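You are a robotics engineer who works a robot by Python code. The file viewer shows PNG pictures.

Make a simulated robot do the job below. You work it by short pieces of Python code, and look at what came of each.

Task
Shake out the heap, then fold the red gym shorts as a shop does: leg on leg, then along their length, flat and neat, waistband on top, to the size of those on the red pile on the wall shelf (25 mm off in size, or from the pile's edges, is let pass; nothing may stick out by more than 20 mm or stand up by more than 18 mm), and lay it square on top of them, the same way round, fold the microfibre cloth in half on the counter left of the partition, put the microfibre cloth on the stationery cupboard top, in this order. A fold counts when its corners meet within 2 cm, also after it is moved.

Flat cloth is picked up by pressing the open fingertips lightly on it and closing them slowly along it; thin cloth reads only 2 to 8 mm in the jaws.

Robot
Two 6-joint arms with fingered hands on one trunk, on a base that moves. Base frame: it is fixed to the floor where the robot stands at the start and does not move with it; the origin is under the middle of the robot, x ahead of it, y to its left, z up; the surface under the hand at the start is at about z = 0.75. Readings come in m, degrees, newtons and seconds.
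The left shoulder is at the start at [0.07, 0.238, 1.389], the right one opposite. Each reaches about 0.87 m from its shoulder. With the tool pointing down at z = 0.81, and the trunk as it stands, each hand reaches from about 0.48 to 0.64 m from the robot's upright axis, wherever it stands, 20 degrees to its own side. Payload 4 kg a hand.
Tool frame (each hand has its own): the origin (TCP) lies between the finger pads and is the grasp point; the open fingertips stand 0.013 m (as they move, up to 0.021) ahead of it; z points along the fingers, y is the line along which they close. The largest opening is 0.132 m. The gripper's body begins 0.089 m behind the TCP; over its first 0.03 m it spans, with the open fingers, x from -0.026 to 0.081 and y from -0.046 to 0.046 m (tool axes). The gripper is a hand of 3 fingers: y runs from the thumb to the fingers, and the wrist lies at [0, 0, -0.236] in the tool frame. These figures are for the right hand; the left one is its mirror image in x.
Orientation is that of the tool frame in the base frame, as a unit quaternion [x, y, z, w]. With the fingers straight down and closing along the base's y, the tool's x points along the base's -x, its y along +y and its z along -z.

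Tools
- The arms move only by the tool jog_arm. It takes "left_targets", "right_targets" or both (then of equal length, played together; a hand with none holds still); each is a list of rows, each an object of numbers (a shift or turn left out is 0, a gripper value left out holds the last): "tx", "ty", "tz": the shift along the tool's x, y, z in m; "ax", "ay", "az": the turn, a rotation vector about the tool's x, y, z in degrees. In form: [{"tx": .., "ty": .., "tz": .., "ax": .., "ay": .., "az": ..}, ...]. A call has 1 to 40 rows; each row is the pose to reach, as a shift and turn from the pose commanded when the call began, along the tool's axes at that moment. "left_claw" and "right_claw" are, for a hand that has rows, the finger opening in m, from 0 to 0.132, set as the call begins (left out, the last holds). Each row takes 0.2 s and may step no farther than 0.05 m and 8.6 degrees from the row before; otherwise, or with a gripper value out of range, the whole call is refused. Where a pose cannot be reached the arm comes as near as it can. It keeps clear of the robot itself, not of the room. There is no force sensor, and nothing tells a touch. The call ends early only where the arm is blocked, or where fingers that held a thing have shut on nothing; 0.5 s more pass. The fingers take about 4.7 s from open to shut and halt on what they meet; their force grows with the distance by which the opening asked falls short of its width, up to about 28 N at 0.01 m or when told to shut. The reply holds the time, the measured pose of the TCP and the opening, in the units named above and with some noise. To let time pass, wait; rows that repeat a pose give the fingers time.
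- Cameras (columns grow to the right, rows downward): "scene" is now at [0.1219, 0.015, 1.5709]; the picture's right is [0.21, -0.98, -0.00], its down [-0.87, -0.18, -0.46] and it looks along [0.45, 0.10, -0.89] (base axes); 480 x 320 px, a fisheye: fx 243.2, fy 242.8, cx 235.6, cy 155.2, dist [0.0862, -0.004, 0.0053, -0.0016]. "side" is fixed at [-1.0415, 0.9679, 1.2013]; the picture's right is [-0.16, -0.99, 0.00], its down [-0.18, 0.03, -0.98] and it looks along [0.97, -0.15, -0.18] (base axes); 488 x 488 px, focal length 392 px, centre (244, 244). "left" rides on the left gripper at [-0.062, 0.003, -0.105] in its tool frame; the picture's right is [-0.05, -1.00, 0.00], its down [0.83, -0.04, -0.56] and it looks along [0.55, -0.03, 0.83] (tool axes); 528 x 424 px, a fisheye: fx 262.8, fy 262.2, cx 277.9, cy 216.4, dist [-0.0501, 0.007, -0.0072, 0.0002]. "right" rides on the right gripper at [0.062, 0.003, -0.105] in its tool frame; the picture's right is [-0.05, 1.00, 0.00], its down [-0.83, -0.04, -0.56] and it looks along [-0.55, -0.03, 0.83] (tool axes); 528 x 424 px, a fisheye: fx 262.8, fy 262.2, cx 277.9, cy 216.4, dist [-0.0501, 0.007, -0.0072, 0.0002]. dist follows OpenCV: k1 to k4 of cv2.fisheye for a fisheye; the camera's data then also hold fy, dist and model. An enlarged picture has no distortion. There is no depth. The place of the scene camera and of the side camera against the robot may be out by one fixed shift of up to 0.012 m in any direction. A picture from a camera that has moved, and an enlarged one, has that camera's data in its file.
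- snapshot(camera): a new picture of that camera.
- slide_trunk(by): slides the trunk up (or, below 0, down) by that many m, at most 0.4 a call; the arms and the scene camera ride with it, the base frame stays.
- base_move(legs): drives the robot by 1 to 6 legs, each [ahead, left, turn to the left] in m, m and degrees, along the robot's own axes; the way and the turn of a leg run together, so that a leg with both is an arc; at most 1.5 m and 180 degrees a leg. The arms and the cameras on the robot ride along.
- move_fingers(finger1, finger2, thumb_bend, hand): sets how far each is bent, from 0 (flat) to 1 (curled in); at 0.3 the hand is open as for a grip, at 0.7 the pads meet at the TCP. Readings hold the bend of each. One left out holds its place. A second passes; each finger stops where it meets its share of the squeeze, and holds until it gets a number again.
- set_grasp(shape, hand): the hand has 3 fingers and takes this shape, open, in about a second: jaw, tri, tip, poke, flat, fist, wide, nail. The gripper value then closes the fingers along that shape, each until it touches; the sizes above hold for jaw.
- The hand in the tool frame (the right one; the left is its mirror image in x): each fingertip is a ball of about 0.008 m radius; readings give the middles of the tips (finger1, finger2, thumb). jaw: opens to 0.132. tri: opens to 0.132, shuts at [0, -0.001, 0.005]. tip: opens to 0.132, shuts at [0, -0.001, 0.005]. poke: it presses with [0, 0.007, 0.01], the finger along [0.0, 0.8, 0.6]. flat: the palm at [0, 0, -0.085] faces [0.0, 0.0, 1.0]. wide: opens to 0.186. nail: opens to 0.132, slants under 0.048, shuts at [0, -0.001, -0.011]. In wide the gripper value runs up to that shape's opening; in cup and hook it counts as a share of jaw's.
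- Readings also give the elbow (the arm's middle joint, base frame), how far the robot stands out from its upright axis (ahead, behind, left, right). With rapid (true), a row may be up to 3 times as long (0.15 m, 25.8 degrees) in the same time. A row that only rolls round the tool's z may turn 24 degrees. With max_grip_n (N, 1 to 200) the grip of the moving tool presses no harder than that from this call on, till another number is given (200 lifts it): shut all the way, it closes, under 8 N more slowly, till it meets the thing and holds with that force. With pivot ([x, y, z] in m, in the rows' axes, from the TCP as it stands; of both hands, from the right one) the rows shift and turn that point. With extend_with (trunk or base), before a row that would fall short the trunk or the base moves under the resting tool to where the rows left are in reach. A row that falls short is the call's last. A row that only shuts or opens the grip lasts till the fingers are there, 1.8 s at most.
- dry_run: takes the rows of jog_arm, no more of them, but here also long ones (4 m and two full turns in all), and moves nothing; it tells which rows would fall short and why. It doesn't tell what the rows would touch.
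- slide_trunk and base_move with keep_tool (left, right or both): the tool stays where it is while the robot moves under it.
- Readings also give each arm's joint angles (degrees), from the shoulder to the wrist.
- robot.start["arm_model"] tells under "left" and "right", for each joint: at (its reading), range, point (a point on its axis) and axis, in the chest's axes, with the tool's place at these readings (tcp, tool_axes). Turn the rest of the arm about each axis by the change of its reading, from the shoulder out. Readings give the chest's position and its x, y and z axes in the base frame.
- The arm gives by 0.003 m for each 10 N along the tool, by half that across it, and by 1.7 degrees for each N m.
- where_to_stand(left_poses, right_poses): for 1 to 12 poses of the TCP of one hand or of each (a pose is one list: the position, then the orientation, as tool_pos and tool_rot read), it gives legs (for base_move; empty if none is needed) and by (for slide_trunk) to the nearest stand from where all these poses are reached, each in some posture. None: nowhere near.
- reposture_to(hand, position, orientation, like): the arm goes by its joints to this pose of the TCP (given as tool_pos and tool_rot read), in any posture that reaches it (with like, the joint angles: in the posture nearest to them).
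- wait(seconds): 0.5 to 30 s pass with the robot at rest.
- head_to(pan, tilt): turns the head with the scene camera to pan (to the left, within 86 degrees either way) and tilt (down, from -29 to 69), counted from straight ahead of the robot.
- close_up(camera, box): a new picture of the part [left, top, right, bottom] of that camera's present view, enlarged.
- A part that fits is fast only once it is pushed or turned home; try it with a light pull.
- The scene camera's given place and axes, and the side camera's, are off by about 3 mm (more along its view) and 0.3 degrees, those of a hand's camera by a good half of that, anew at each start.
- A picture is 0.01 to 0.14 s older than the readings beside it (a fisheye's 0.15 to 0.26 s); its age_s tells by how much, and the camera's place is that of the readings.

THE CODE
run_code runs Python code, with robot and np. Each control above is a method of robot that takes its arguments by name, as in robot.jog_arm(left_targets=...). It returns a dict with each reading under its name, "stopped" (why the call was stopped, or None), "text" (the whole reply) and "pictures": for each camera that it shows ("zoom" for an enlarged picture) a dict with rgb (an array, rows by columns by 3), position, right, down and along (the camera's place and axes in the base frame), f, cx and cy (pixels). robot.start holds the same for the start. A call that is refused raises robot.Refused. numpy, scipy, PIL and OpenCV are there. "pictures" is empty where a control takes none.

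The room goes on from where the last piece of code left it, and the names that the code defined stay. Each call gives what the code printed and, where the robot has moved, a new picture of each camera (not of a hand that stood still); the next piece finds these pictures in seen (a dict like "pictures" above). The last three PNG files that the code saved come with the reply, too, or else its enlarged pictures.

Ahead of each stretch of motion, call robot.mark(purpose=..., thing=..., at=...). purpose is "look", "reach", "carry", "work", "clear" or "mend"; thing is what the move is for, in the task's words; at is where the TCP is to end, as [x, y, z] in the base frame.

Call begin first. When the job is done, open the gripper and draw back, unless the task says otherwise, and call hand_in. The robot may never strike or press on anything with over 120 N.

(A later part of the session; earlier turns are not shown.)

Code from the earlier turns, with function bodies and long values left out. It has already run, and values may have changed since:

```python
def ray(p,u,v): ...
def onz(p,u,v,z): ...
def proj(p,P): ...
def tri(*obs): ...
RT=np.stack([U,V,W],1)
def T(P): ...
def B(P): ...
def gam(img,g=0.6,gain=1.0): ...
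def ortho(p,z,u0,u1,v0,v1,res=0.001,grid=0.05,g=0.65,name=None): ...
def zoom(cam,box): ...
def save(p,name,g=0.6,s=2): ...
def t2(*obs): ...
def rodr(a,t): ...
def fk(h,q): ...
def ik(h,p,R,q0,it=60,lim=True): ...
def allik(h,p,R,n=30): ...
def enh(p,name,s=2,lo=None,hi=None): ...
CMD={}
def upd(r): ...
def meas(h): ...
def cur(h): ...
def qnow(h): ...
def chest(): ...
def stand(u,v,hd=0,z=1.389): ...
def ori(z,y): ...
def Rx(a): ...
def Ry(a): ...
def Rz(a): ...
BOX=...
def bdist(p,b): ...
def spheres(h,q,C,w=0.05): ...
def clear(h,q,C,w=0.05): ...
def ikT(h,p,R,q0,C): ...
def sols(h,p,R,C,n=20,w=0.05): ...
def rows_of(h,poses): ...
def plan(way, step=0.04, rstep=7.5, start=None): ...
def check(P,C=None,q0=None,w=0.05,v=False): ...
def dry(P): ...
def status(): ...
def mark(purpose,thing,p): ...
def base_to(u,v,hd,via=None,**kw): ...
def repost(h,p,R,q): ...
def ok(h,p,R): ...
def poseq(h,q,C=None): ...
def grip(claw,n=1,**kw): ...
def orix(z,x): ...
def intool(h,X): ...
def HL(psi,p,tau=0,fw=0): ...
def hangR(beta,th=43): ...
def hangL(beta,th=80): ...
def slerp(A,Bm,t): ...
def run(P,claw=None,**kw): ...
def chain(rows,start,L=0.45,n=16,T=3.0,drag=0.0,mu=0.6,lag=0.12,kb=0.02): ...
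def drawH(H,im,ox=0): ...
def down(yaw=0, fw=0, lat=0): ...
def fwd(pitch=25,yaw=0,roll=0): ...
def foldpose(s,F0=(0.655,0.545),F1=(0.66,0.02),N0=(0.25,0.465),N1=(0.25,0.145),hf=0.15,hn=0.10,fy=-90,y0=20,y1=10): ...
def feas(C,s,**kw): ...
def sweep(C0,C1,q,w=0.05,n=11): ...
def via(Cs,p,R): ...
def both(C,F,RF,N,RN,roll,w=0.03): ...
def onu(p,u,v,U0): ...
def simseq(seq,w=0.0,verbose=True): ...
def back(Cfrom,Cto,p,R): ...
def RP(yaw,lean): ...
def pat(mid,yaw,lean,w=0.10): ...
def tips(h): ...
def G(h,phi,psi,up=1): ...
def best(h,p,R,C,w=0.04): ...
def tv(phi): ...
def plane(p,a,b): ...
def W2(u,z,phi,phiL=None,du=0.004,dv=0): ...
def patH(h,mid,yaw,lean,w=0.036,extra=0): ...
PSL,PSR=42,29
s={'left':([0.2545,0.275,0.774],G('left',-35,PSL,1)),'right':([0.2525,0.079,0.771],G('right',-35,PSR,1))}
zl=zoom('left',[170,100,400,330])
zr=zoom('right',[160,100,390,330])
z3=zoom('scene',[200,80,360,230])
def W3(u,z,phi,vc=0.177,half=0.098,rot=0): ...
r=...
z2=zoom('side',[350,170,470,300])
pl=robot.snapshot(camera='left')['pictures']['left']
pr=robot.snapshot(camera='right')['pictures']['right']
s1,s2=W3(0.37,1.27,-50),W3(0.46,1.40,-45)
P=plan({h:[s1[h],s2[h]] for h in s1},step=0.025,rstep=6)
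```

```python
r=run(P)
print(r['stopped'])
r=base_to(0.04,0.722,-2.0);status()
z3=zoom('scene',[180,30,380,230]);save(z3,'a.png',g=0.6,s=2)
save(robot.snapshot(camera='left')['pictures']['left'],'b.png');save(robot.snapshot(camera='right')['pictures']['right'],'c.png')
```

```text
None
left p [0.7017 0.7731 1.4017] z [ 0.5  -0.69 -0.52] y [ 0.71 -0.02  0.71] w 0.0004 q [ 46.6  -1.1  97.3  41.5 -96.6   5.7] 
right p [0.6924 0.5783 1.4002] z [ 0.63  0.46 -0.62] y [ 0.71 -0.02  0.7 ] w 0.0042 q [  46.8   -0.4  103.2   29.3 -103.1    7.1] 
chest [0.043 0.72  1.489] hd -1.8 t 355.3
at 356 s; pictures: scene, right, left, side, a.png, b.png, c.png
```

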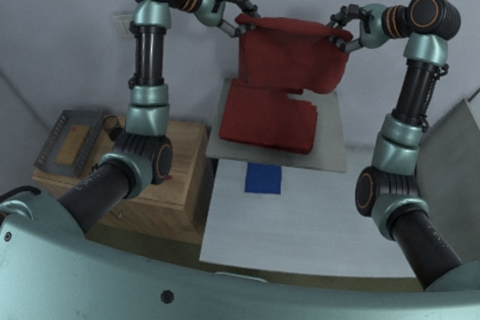

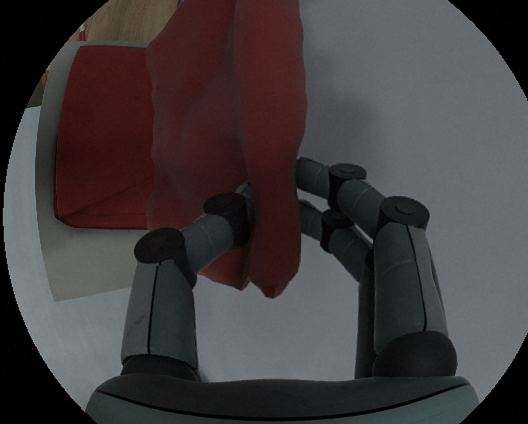

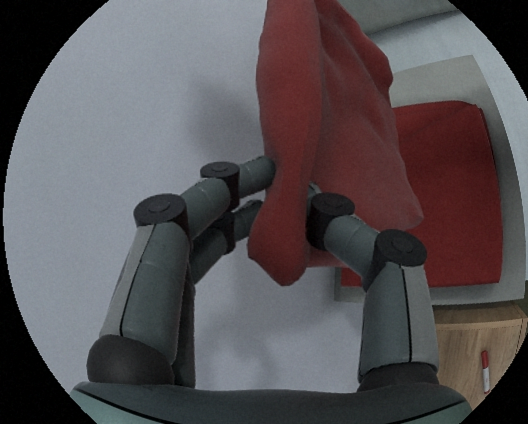

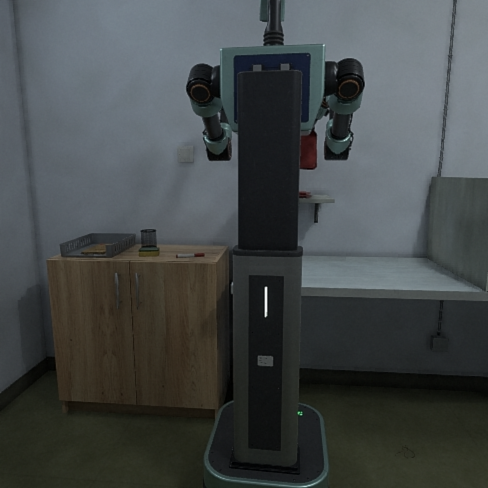

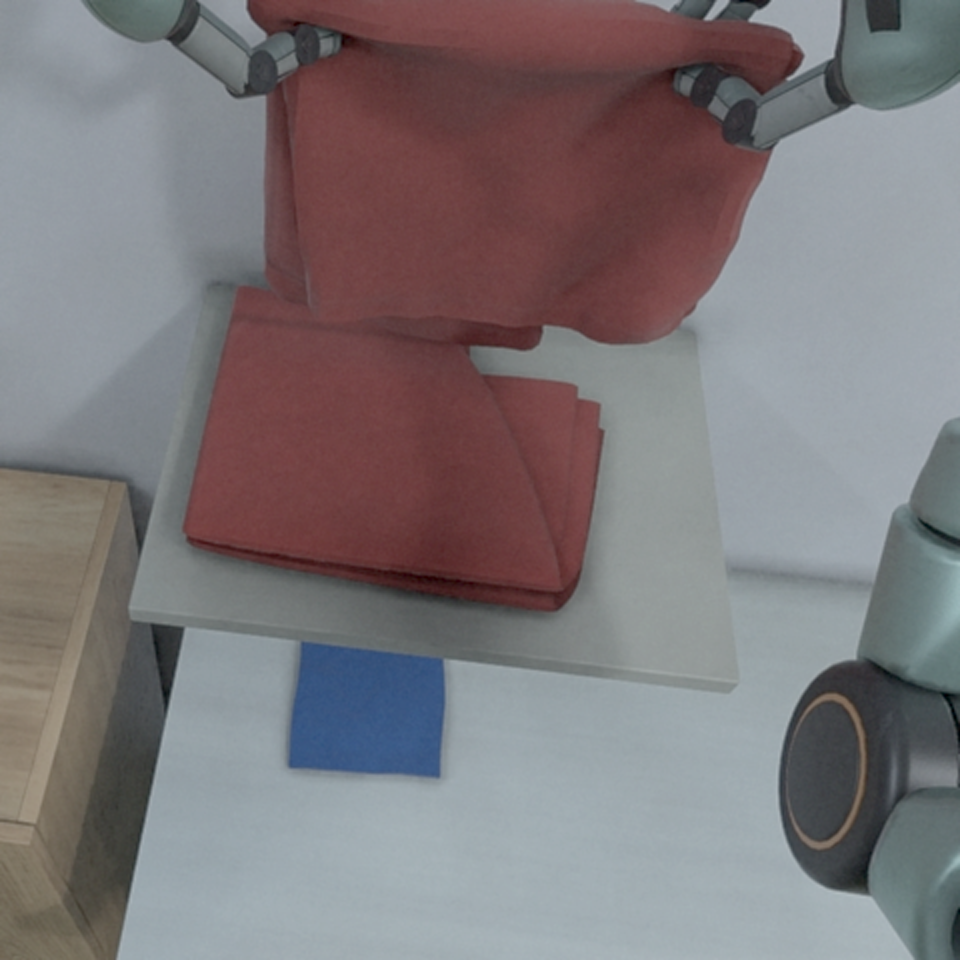

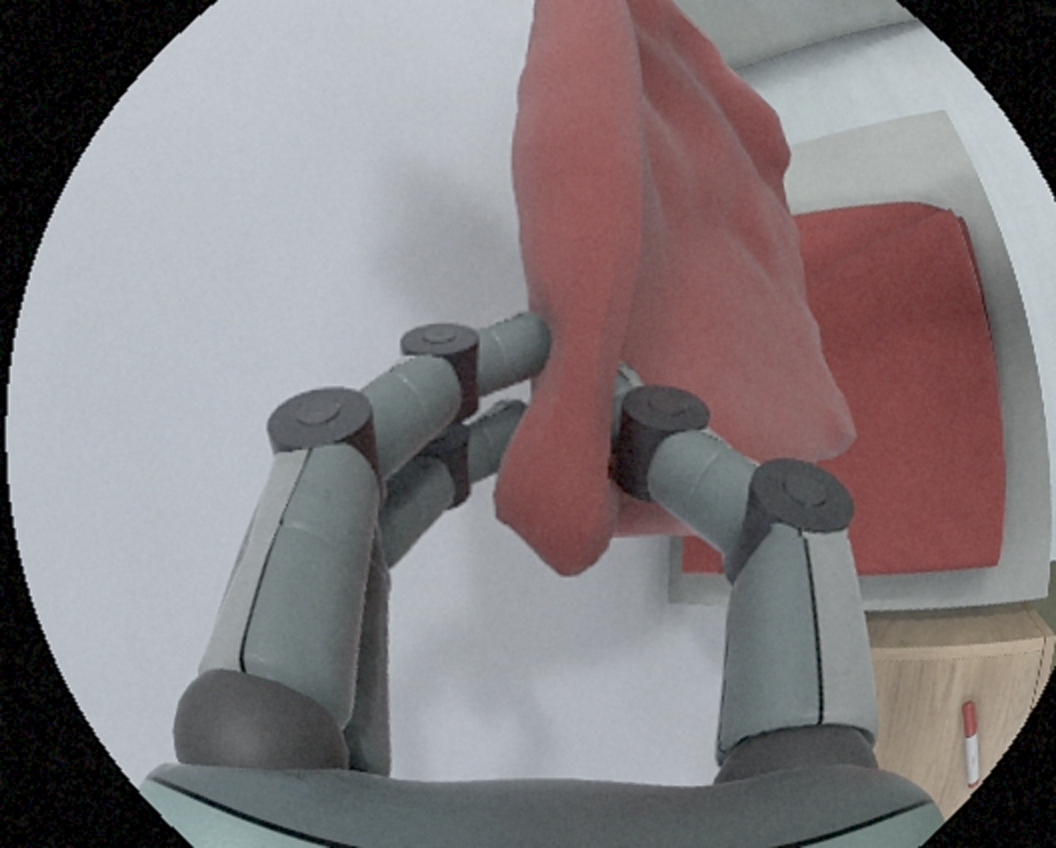

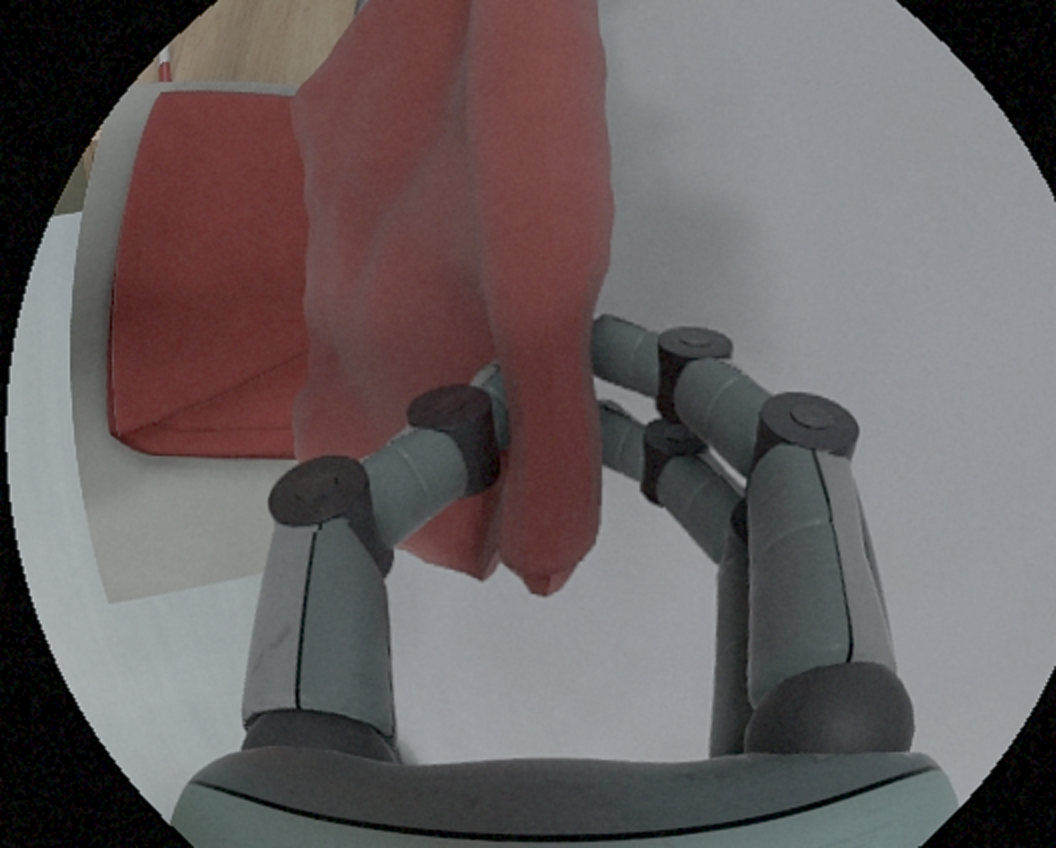

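```python
status()
import inspect
p=robot.snapshot(camera='scene')['pictures']['scene']
save(p,'sc.png')
```

```text
left p [0.7017 0.7731 1.4017] z [ 0.5  -0.69 -0.52] y [ 0.71 -0.02  0.71] w 0.0004 q [ 46.6  -1.1  97.3  41.5 -96.6   5.7] 
right p [0.6924 0.5783 1.4002] z [ 0.63  0.46 -0.62] y [ 0.71 -0.02  0.7 ] w 0.0042 q [  46.8   -0.4  103.2   29.3 -103.1    7.1] 
chest [0.043 0.72  1.489] hd -1.8 t 355.3
at 357 s; pictures: sc.png
```

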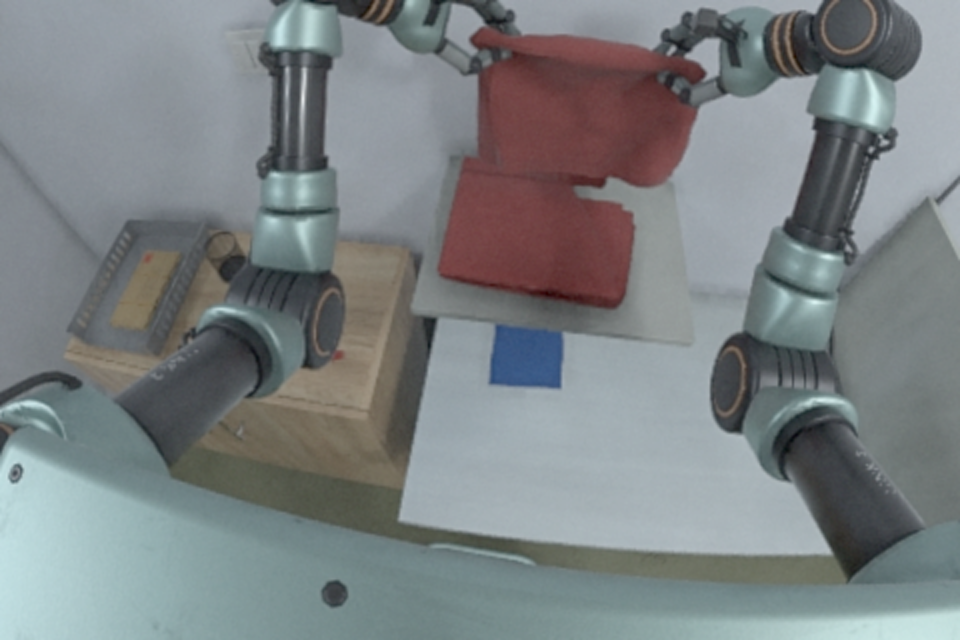

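```python
z=zoom('scene',[180,0,380,200]);save(z,'z.png',s=1)
pl=robot.snapshot(camera='left')['pictures']['left'];pr=robot.snapshot(camera='right')['pictures']['right']
save(pl,'l.png');save(pr,'r.png')
print(BOX)
print(z['rgb'].shape)
```

```text
{'counter': ([0.26, -1.2, 0.714], [0.865, 0.885, 0.75]), 'part': ([0.26, -0.105, 0.75], [0.865, -0.083, 1.178]), 'shelf': ([0.52, 0.443, 1.06], [0.865, 0.866, 1.084]), 'pile': ([0.57, 0.53, 1.08], [0.83, 0.832, 1.112]), 'wall': ([0.862, -3, 0], [1.2, 3, 3]), 'cup': ([0.4, 0.95, 0], [0.865, 1.8, 0.82]), 'br1': ([0.72, 0.5, 0.95], [0.865, 0.53, 1.06])}
(480, 480, 3)
at 357 s; pictures: z.png, l.png, r.png
```

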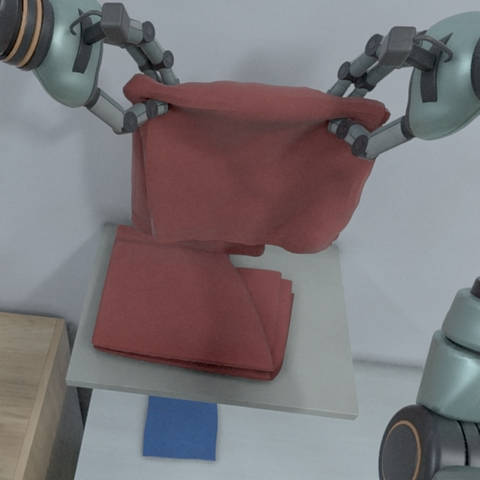

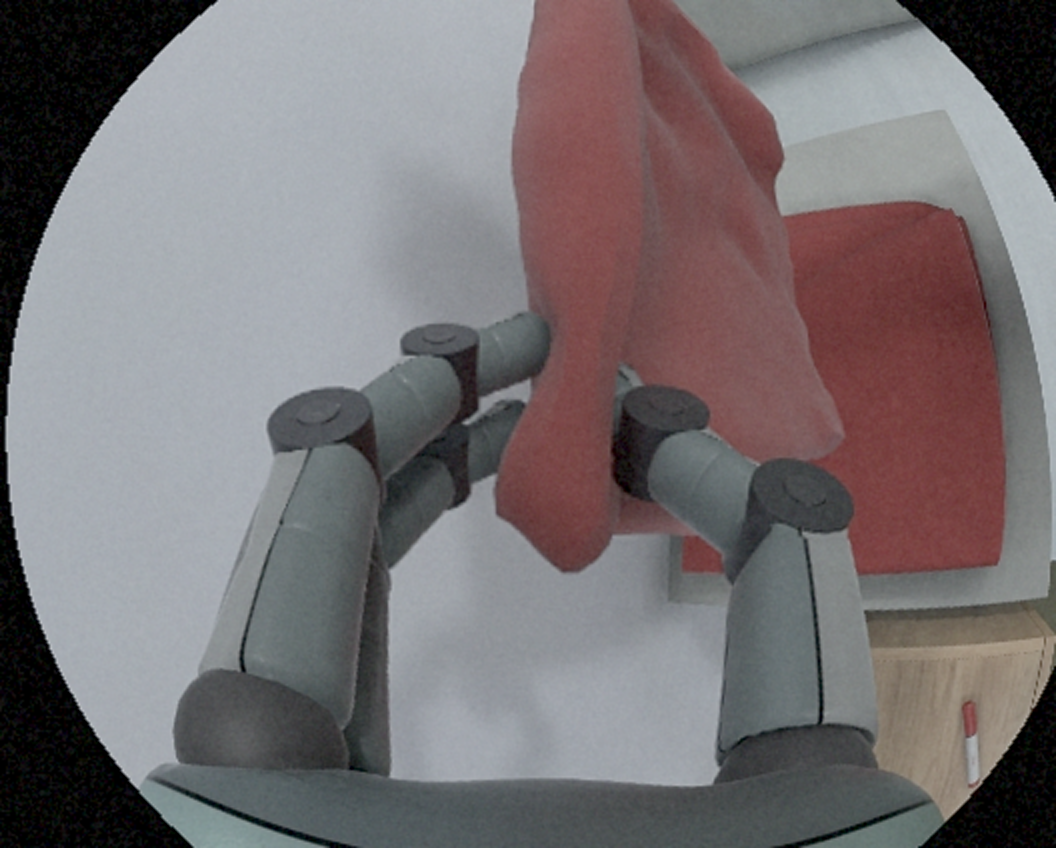

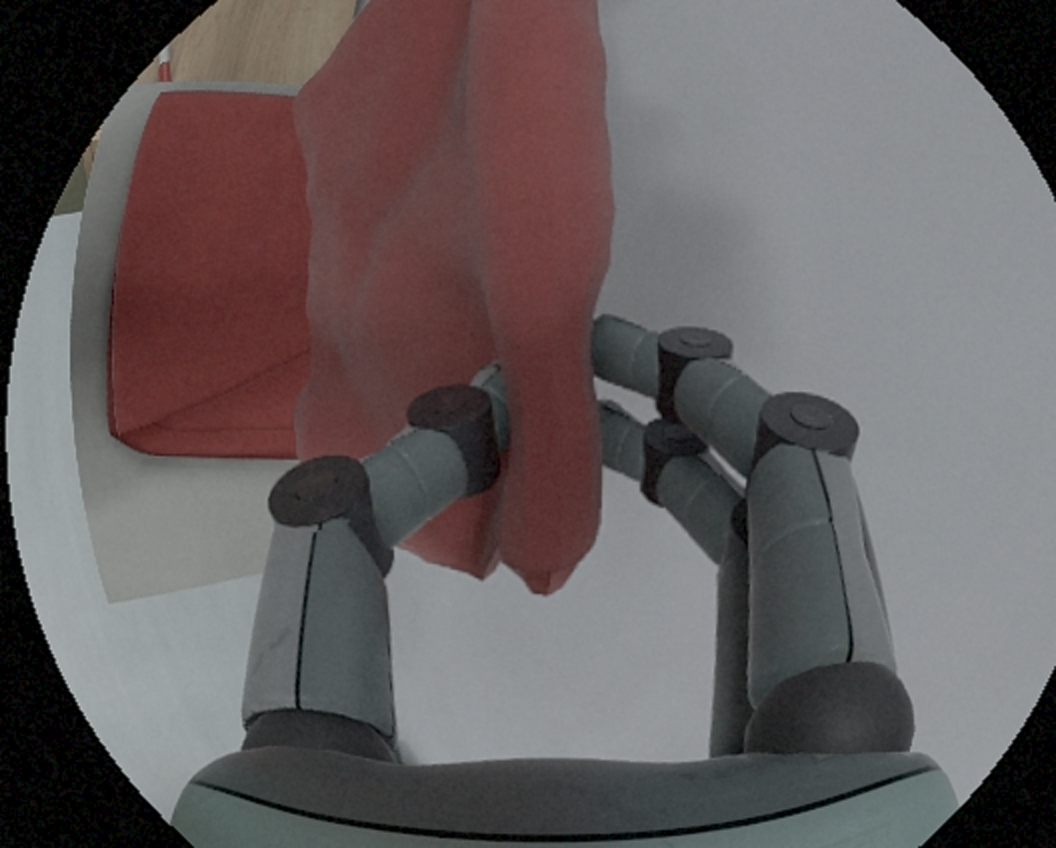

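```python
a=W3(0.79,1.385,-43,0.688,rot=-2);b=W3(0.818,1.35,-42,0.688,rot=-2)
P=plan({h:[a[h],b[h]] for h in a},step=0.015)
check(P,w=0.0);dry(P)
```

```text
left rows 10 ikerr 0.0000 maxdq 4 clear (0.024, 'wall', 'tip', 9) qend [ 58.   1.  60.  45. -76. -14.]
right rows 10 ikerr 0.0000 maxdq 4 clear (0.032, 'wall', 'tip', 9) qend [ 55.  -2.  70.  27. -78.  -5.]
arm-arm 0.174
every row is in reach
left fingertips at the last pose, as now bent (base frame): [[0.99, 0.542, 1.36], [1.007, 0.557, 1.351], [0.984, 0.554, 1.34]]
right fingertips at the last pose, as now bent (base frame): [[0.945, 0.378, 1.361], [0.945, 0.356, 1.351], [0.929, 0.372, 1.338]]
at 357 s; pictures: scene, side
```

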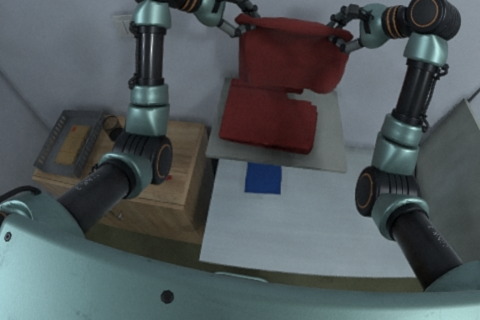

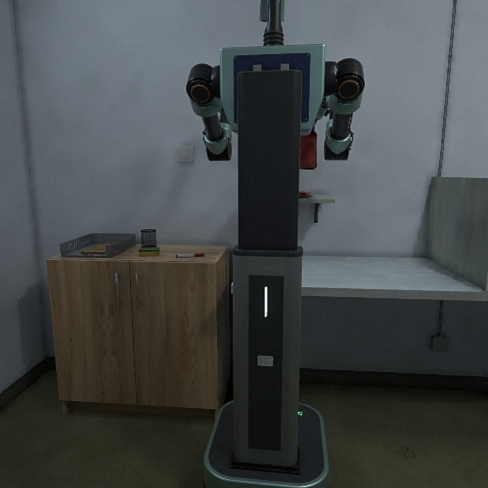

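```python
mark('carry','red gym shorts',(0.587,0.696,1.14))
run(P);status()
def look3():
    global pz,pl,pr
    pz=zoom('scene',[180,0,380,200]);save(pz,'z.png',s=2)
    pl=robot.snapshot(camera='left')['pictures']['left'];pr=robot.snapshot(camera='right')['pictures']['right']
    save(pl,'l.png');save(pr,'r.png')
look3()
```

```text
left p [0.8209 0.785  1.3511] z [ 0.53 -0.69 -0.5 ] y [ 0.67 -0.02  0.74] w 0.0004 q [ 57.7   1.2  61.8  44.8 -77.  -13.2] ('err', array([-0.0015, -0.0009,  0.0001]))
right p [0.8122 0.5894 1.3498] z [ 0.67  0.46 -0.58] y [ 0.67 -0.02  0.74] w 0.0042 q [ 54.4  -2.2  72.2  27.4 -79.4  -5.1] ('err', array([-0.0014, -0.0007,  0.0008]))
chest [0.043 0.719 1.489] hd -1.8 t 360.0
at 360 s; pictures: scene, right, left, side, z.png, l.png, r.png
```

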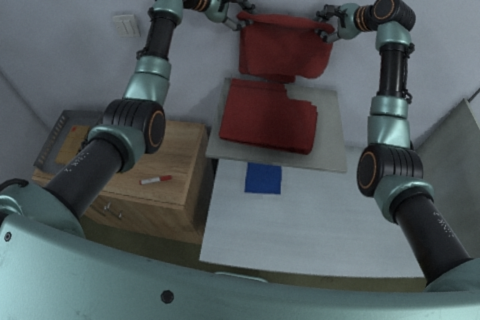

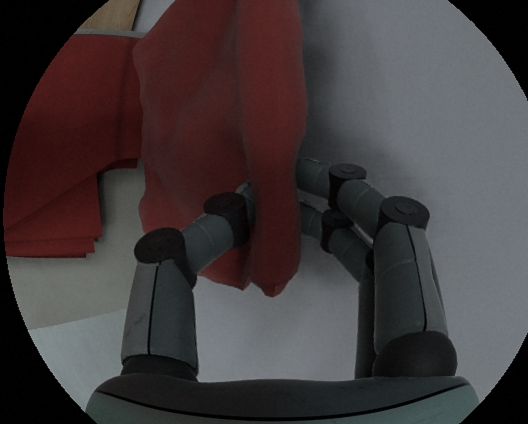

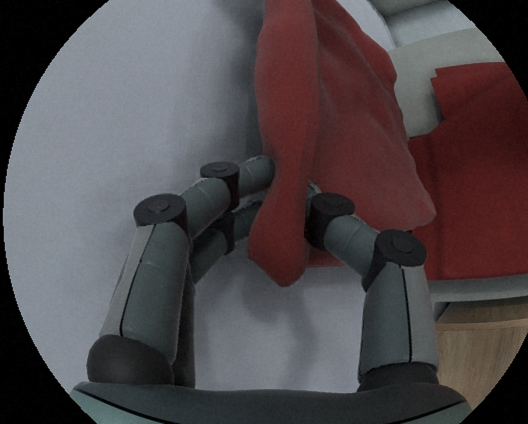

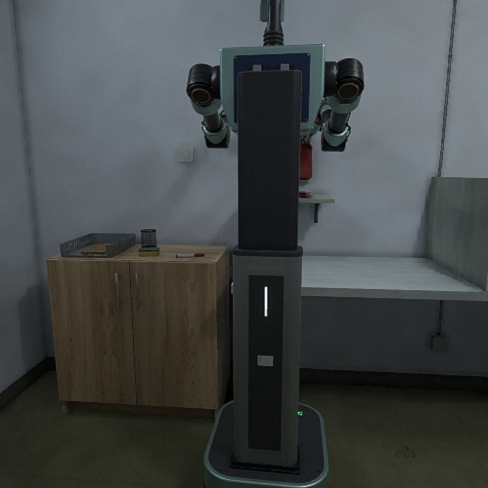

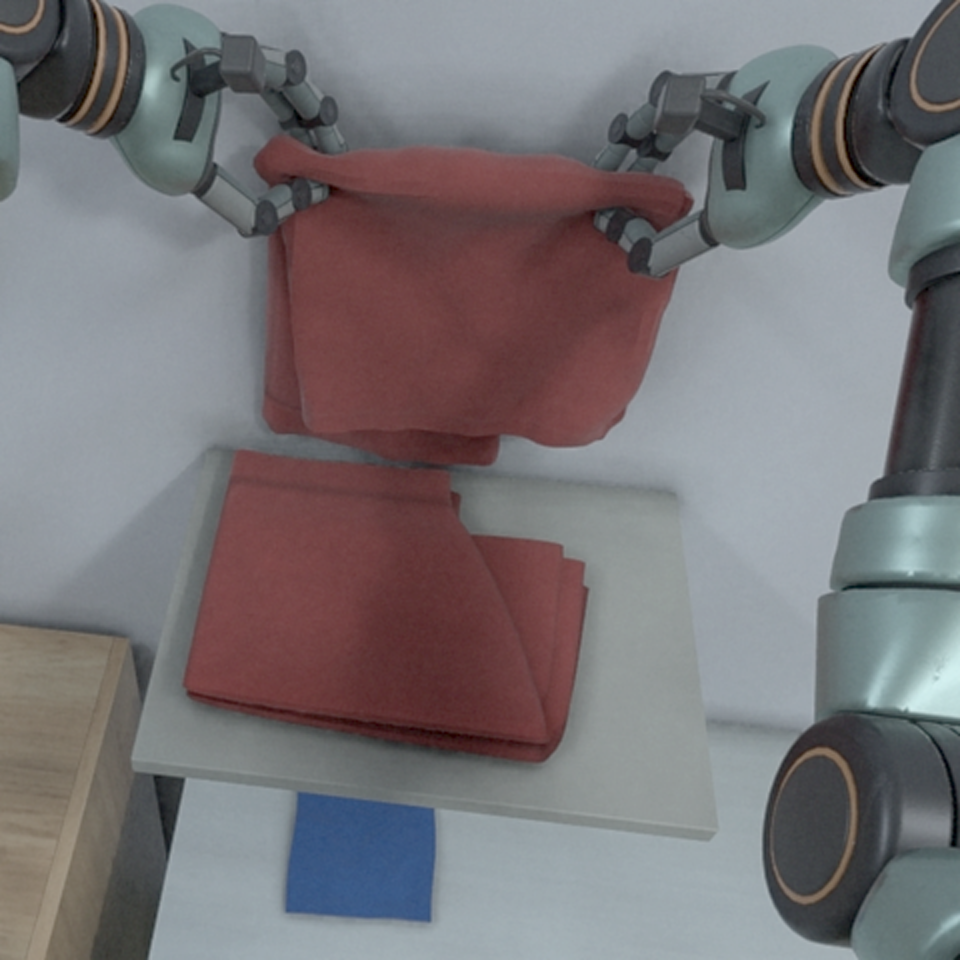

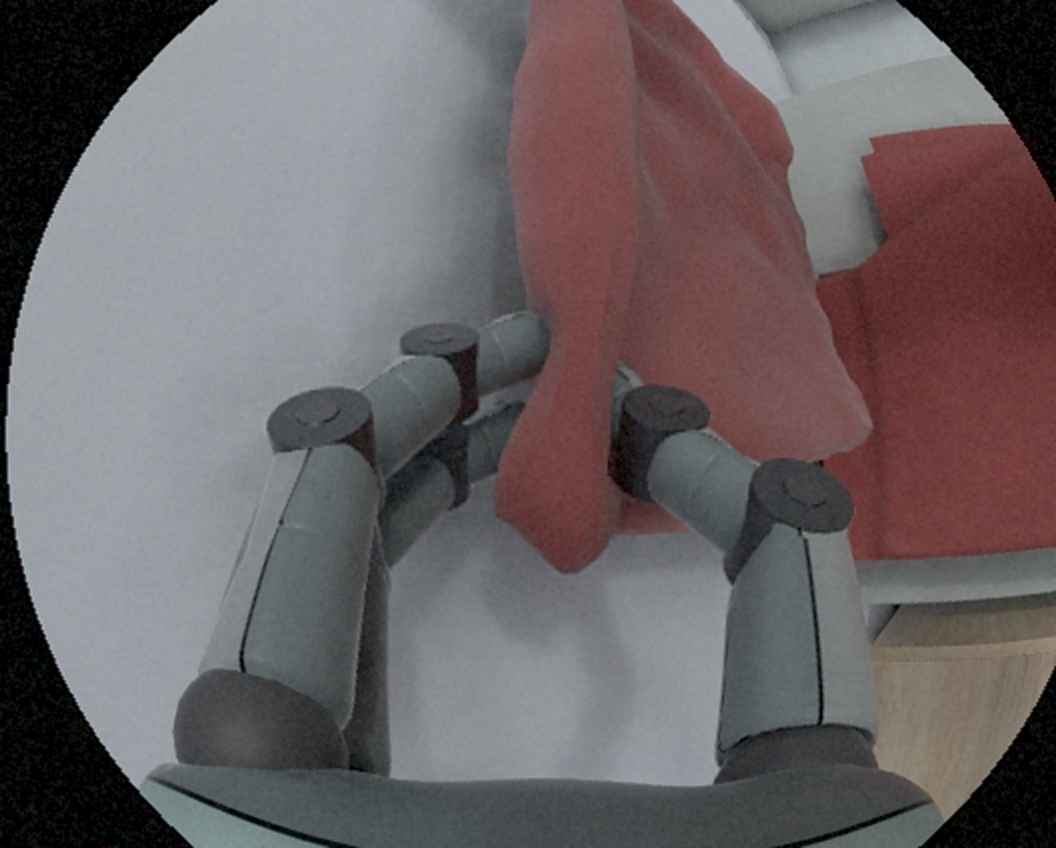

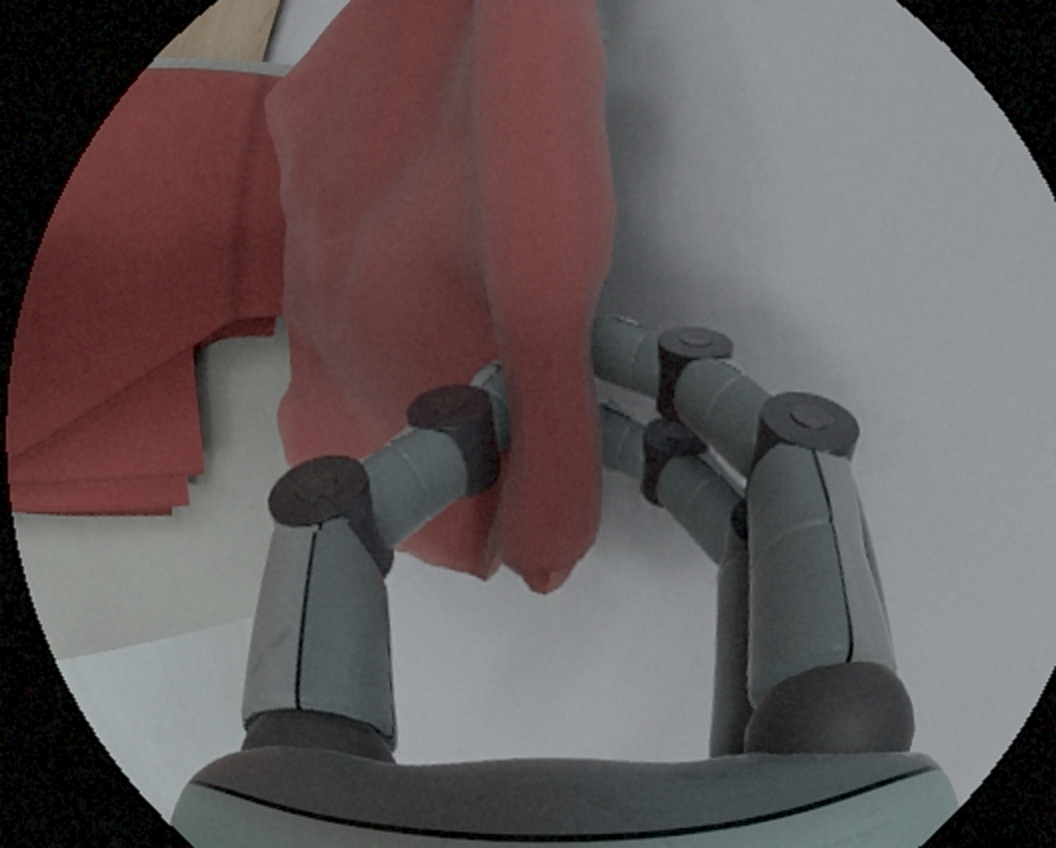

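```python
def h2(p,x,y): return (p,x/2,y/2)
print('hemL',t2(h2(pz,310,430),h2(pl,872,430),h2(pr,268,98)))
def ray_at_u(p,x,y,u):
    o=T(np.array(p['position']));d=T(np.array(p['position'])+ray(p,x,y))-o
    return o+d*(u-o[0])/d[0]
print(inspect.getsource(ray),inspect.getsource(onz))
for n,(x,y) in dict(wl=(272,430),wr=(497,462),wm=(400,462),hr=(590,443),hm=(500,432)).items():
    print(n,[np.round(ray_at_u(pz,x/2,y/2,u),3) for u in (0.80,0.83,0.858)])
for n,(x,y) in dict(pwl=(236,451),pwr=(450,471),pfl=(185,686),pfr=(548,742),ph=(562,544),ph2=(585,562),shbl=(208,447),shbr=(678,492)).items():
    print(n,np.round(T(onz(pz,x/2,y/2,1.084 if n[0]=='s' else 1.11)),3))
```

```text
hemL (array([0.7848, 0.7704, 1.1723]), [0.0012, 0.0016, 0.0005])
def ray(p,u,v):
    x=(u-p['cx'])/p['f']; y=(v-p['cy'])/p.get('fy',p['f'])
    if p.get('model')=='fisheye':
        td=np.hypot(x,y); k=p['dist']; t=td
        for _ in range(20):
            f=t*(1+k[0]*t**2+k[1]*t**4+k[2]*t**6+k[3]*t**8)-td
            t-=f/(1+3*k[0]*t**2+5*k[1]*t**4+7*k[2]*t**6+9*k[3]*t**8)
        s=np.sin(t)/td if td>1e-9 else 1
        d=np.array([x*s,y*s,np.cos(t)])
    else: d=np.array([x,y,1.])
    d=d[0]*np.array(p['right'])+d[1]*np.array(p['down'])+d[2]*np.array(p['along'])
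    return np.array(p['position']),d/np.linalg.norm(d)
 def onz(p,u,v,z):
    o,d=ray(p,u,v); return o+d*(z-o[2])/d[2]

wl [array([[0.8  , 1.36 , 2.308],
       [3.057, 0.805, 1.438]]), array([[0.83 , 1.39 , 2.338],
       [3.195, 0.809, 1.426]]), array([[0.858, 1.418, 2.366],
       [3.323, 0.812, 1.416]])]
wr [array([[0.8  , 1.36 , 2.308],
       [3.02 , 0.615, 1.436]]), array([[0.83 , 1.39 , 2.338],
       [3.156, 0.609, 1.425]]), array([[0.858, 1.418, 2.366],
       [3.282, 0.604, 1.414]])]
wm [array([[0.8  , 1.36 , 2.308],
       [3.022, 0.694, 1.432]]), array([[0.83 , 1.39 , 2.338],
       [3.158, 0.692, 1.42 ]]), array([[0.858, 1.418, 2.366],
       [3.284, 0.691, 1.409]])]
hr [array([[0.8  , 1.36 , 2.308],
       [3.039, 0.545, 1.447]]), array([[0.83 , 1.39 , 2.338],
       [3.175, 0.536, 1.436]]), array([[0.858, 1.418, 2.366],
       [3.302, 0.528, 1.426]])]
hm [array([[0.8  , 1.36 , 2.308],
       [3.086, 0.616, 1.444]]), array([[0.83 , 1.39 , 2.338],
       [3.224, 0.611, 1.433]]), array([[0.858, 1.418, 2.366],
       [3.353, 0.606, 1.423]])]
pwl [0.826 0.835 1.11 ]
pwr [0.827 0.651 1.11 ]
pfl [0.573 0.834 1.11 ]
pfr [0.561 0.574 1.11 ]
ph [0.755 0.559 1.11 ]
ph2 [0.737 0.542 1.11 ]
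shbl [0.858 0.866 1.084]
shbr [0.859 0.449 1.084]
at 360 s; pictures: none, as the robot has not moved
```

```python
def ray_at_u(p,x,y,u):
    o,d=ray(p,x,y);O=T(o);D=T(o+d)-O
    return O+D*(u-O[0])/D[0]
for n,(x,y) in dict(wl=(272,430),wr=(497,462),wm=(400,462),hr=(590,443),hm=(500,432),hr2=(626,412),apexL=(256,158),apexR=(692,200)).items():
    print(n,[np.round(ray_at_u(pz,x/2,y/2,u),3) for u in (0.80,0.83,0.858)])
print('apexL',t2(h2(pz,274,138),h2(pl,570,572)))
print('apexR',t2(h2(pz,692,203),h2(pr,545,594)))
```

```text
wl [array([0.8  , 0.801, 1.157]), array([0.83 , 0.804, 1.133]), array([0.858, 0.808, 1.11 ])]
wr [array([0.8  , 0.619, 1.147]), array([0.83 , 0.614, 1.122]), array([0.858, 0.609, 1.098])]
wm [array([0.8  , 0.696, 1.138]), array([0.83 , 0.694, 1.112]), array([0.858, 0.692, 1.088])]
hr [array([0.8  , 0.554, 1.173]), array([0.83 , 0.546, 1.15 ]), array([0.858, 0.538, 1.127])]
hm [array([0.8  , 0.623, 1.176]), array([0.83 , 0.618, 1.152]), array([0.858, 0.614, 1.13 ])]
hr2 [array([0.8  , 0.537, 1.204]), array([0.83 , 0.527, 1.182]), array([0.858, 0.519, 1.161])]
apexL [array([0.8  , 0.815, 1.363]), array([0.83 , 0.819, 1.348]), array([0.858, 0.823, 1.334])]
apexR [array([0.8  , 0.547, 1.357]), array([0.83 , 0.538, 1.342]), array([0.858, 0.53 , 1.328])]
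apexL (array([0.7882, 0.811 , 1.3808]), [0.0085, 0.0085])
apexR (array([0.7989, 0.5472, 1.3557]), [0.0007, 0.0007])
at 360 s; pictures: none, as the robot has not moved
```

```python
a=W3(0.818,1.335,-42,0.705,rot=-2);b=W3(0.814,1.318,-42,0.705,rot=-2);c=W3(0.804,1.293,-42,0.705,rot=-2)
P=plan({h:[a[h],b[h],c[h]] for h in a},step=0.012)
check(P,w=0.0)
run(P);status();look3()
```

```text
left rows 7 ikerr 0.0001 maxdq 2 clear (0.024, 'wall', 'tip', 0) qend [ 51.   3.  64.  48. -74. -18.]
right rows 7 ikerr 0.0001 maxdq 2 clear (0.032, 'wall', 'tip', 0) qend [ 47.  -5.  74.  25. -75.  -7.]
arm-arm 0.175
left p [0.806  0.8023 1.2948] z [ 0.53 -0.69 -0.5 ] y [ 0.67 -0.02  0.75] w 0.0004 q [ 49.8   3.3  65.8  47.6 -74.5 -16.8] ('err', array([-0.0024, -0.0006,  0.0008]))
right p [0.7978 0.6065 1.2932] z [ 0.67  0.46 -0.58] y [ 0.67 -0.02  0.74] w 0.0042 q [ 46.4  -4.5  75.8  25.4 -75.4  -6.9] ('err', array([-0.0018, -0.0006,  0.0012]))
chest [0.042 0.72  1.489] hd -1.8 t 362.5
at 363 s; pictures: scene, right, left, side, z.png, l.png, r.png
```

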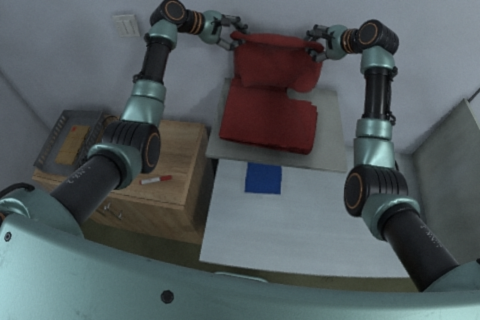

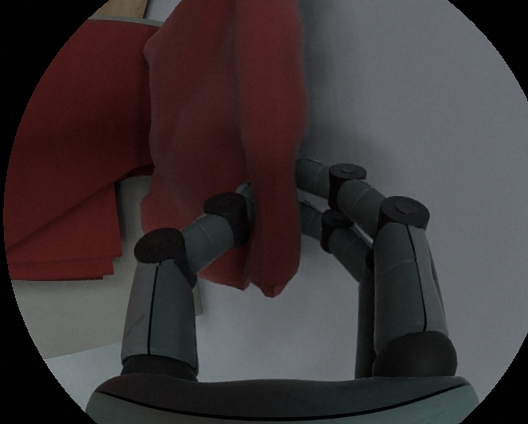

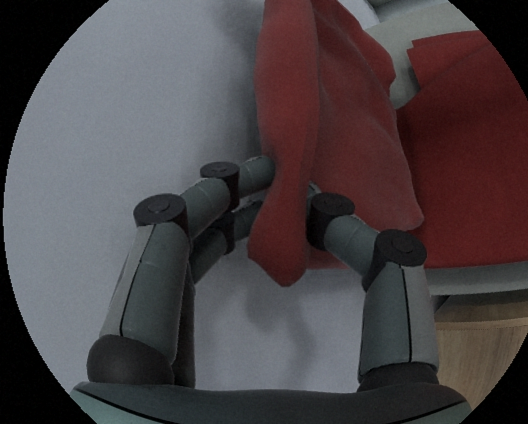

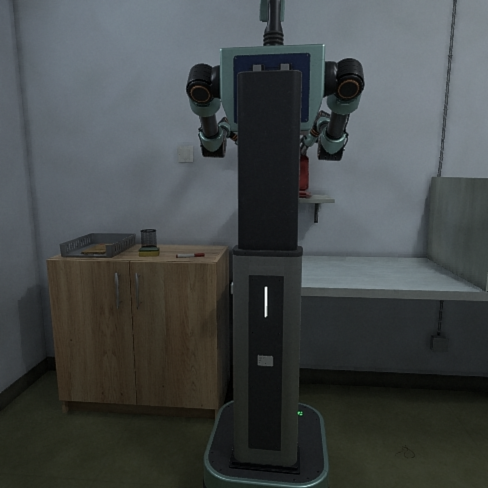

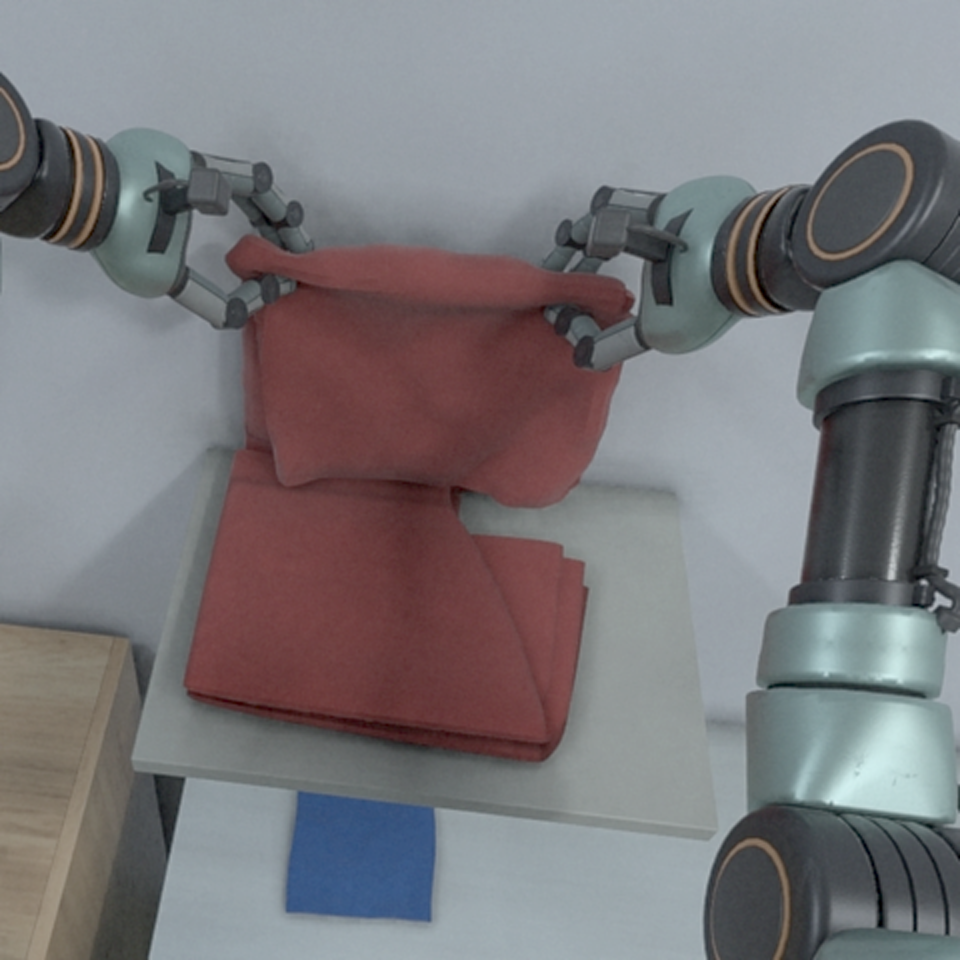

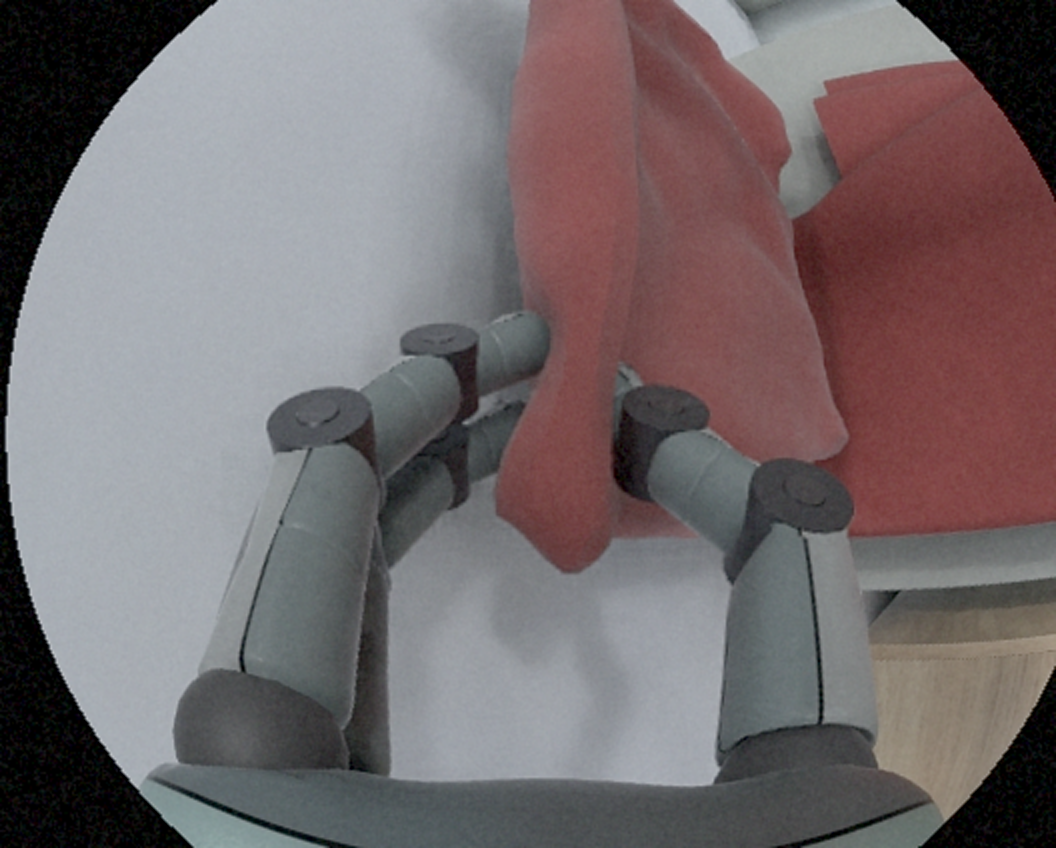

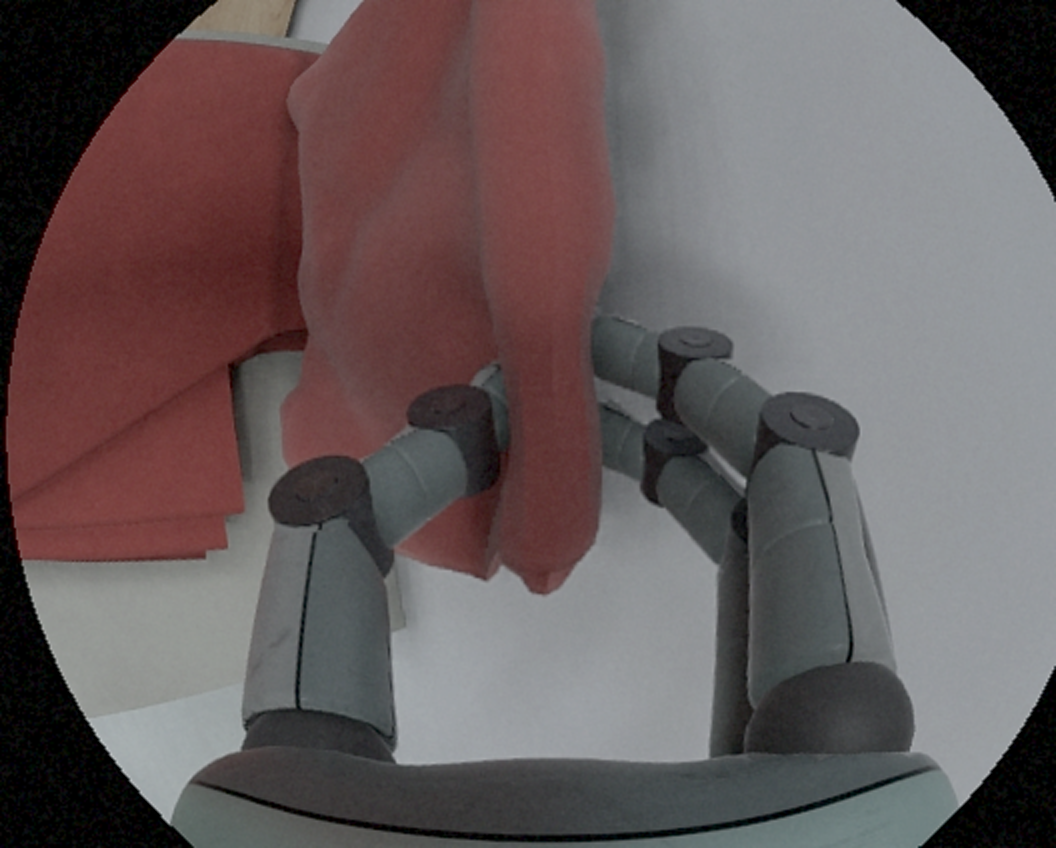

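```python
print('hemL',t2(h2(pz,288,485),h2(pl,847,440),h2(pr,290,100)))
a=W3(0.775,1.283,-42,0.705,rot=-2);b=W3(0.725,1.255,-42,0.704,rot=-2)
P=plan({h:[a[h],b[h]] for h in a},step=0.012)
check(P,w=0.0)
run(P);status();look3()
```

```text
hemL (array([0.7861, 0.7887, 1.1132]), [0.0038, 0.0035, 0.0003])
left rows 8 ikerr 0.0001 maxdq 3 clear (0.048, 'wall', 'tip', 0) qend [ 33.   4.  87.  47. -77. -12.]
right rows 8 ikerr 0.0002 maxdq 3 clear (0.056, 'wall', 'tip', 0) qend [ 31.  -6.  96.  24. -80.  -6.]
arm-arm 0.175
left p [0.7277 0.8012 1.2568] z [ 0.53 -0.69 -0.5 ] y [ 0.67 -0.03  0.75] w 0.0004 q [ 33.    3.8  88.6  47.  -77.9 -11.6] ('err', array([-0.0017, -0.0007,  0.0008]))
right p [0.7189 0.6054 1.255 ] z [ 0.67  0.46 -0.58] y [ 0.67 -0.02  0.74] w 0.0042 q [ 30.3  -5.4  96.7  24.2 -80.4  -6. ] ('err', array([-0.0017, -0.0007,  0.001 ]))
chest [0.042 0.72  1.489] hd -1.8 t 365.6
at 366 s; pictures: scene, right, left, side, z.png, l.png, r.png
```

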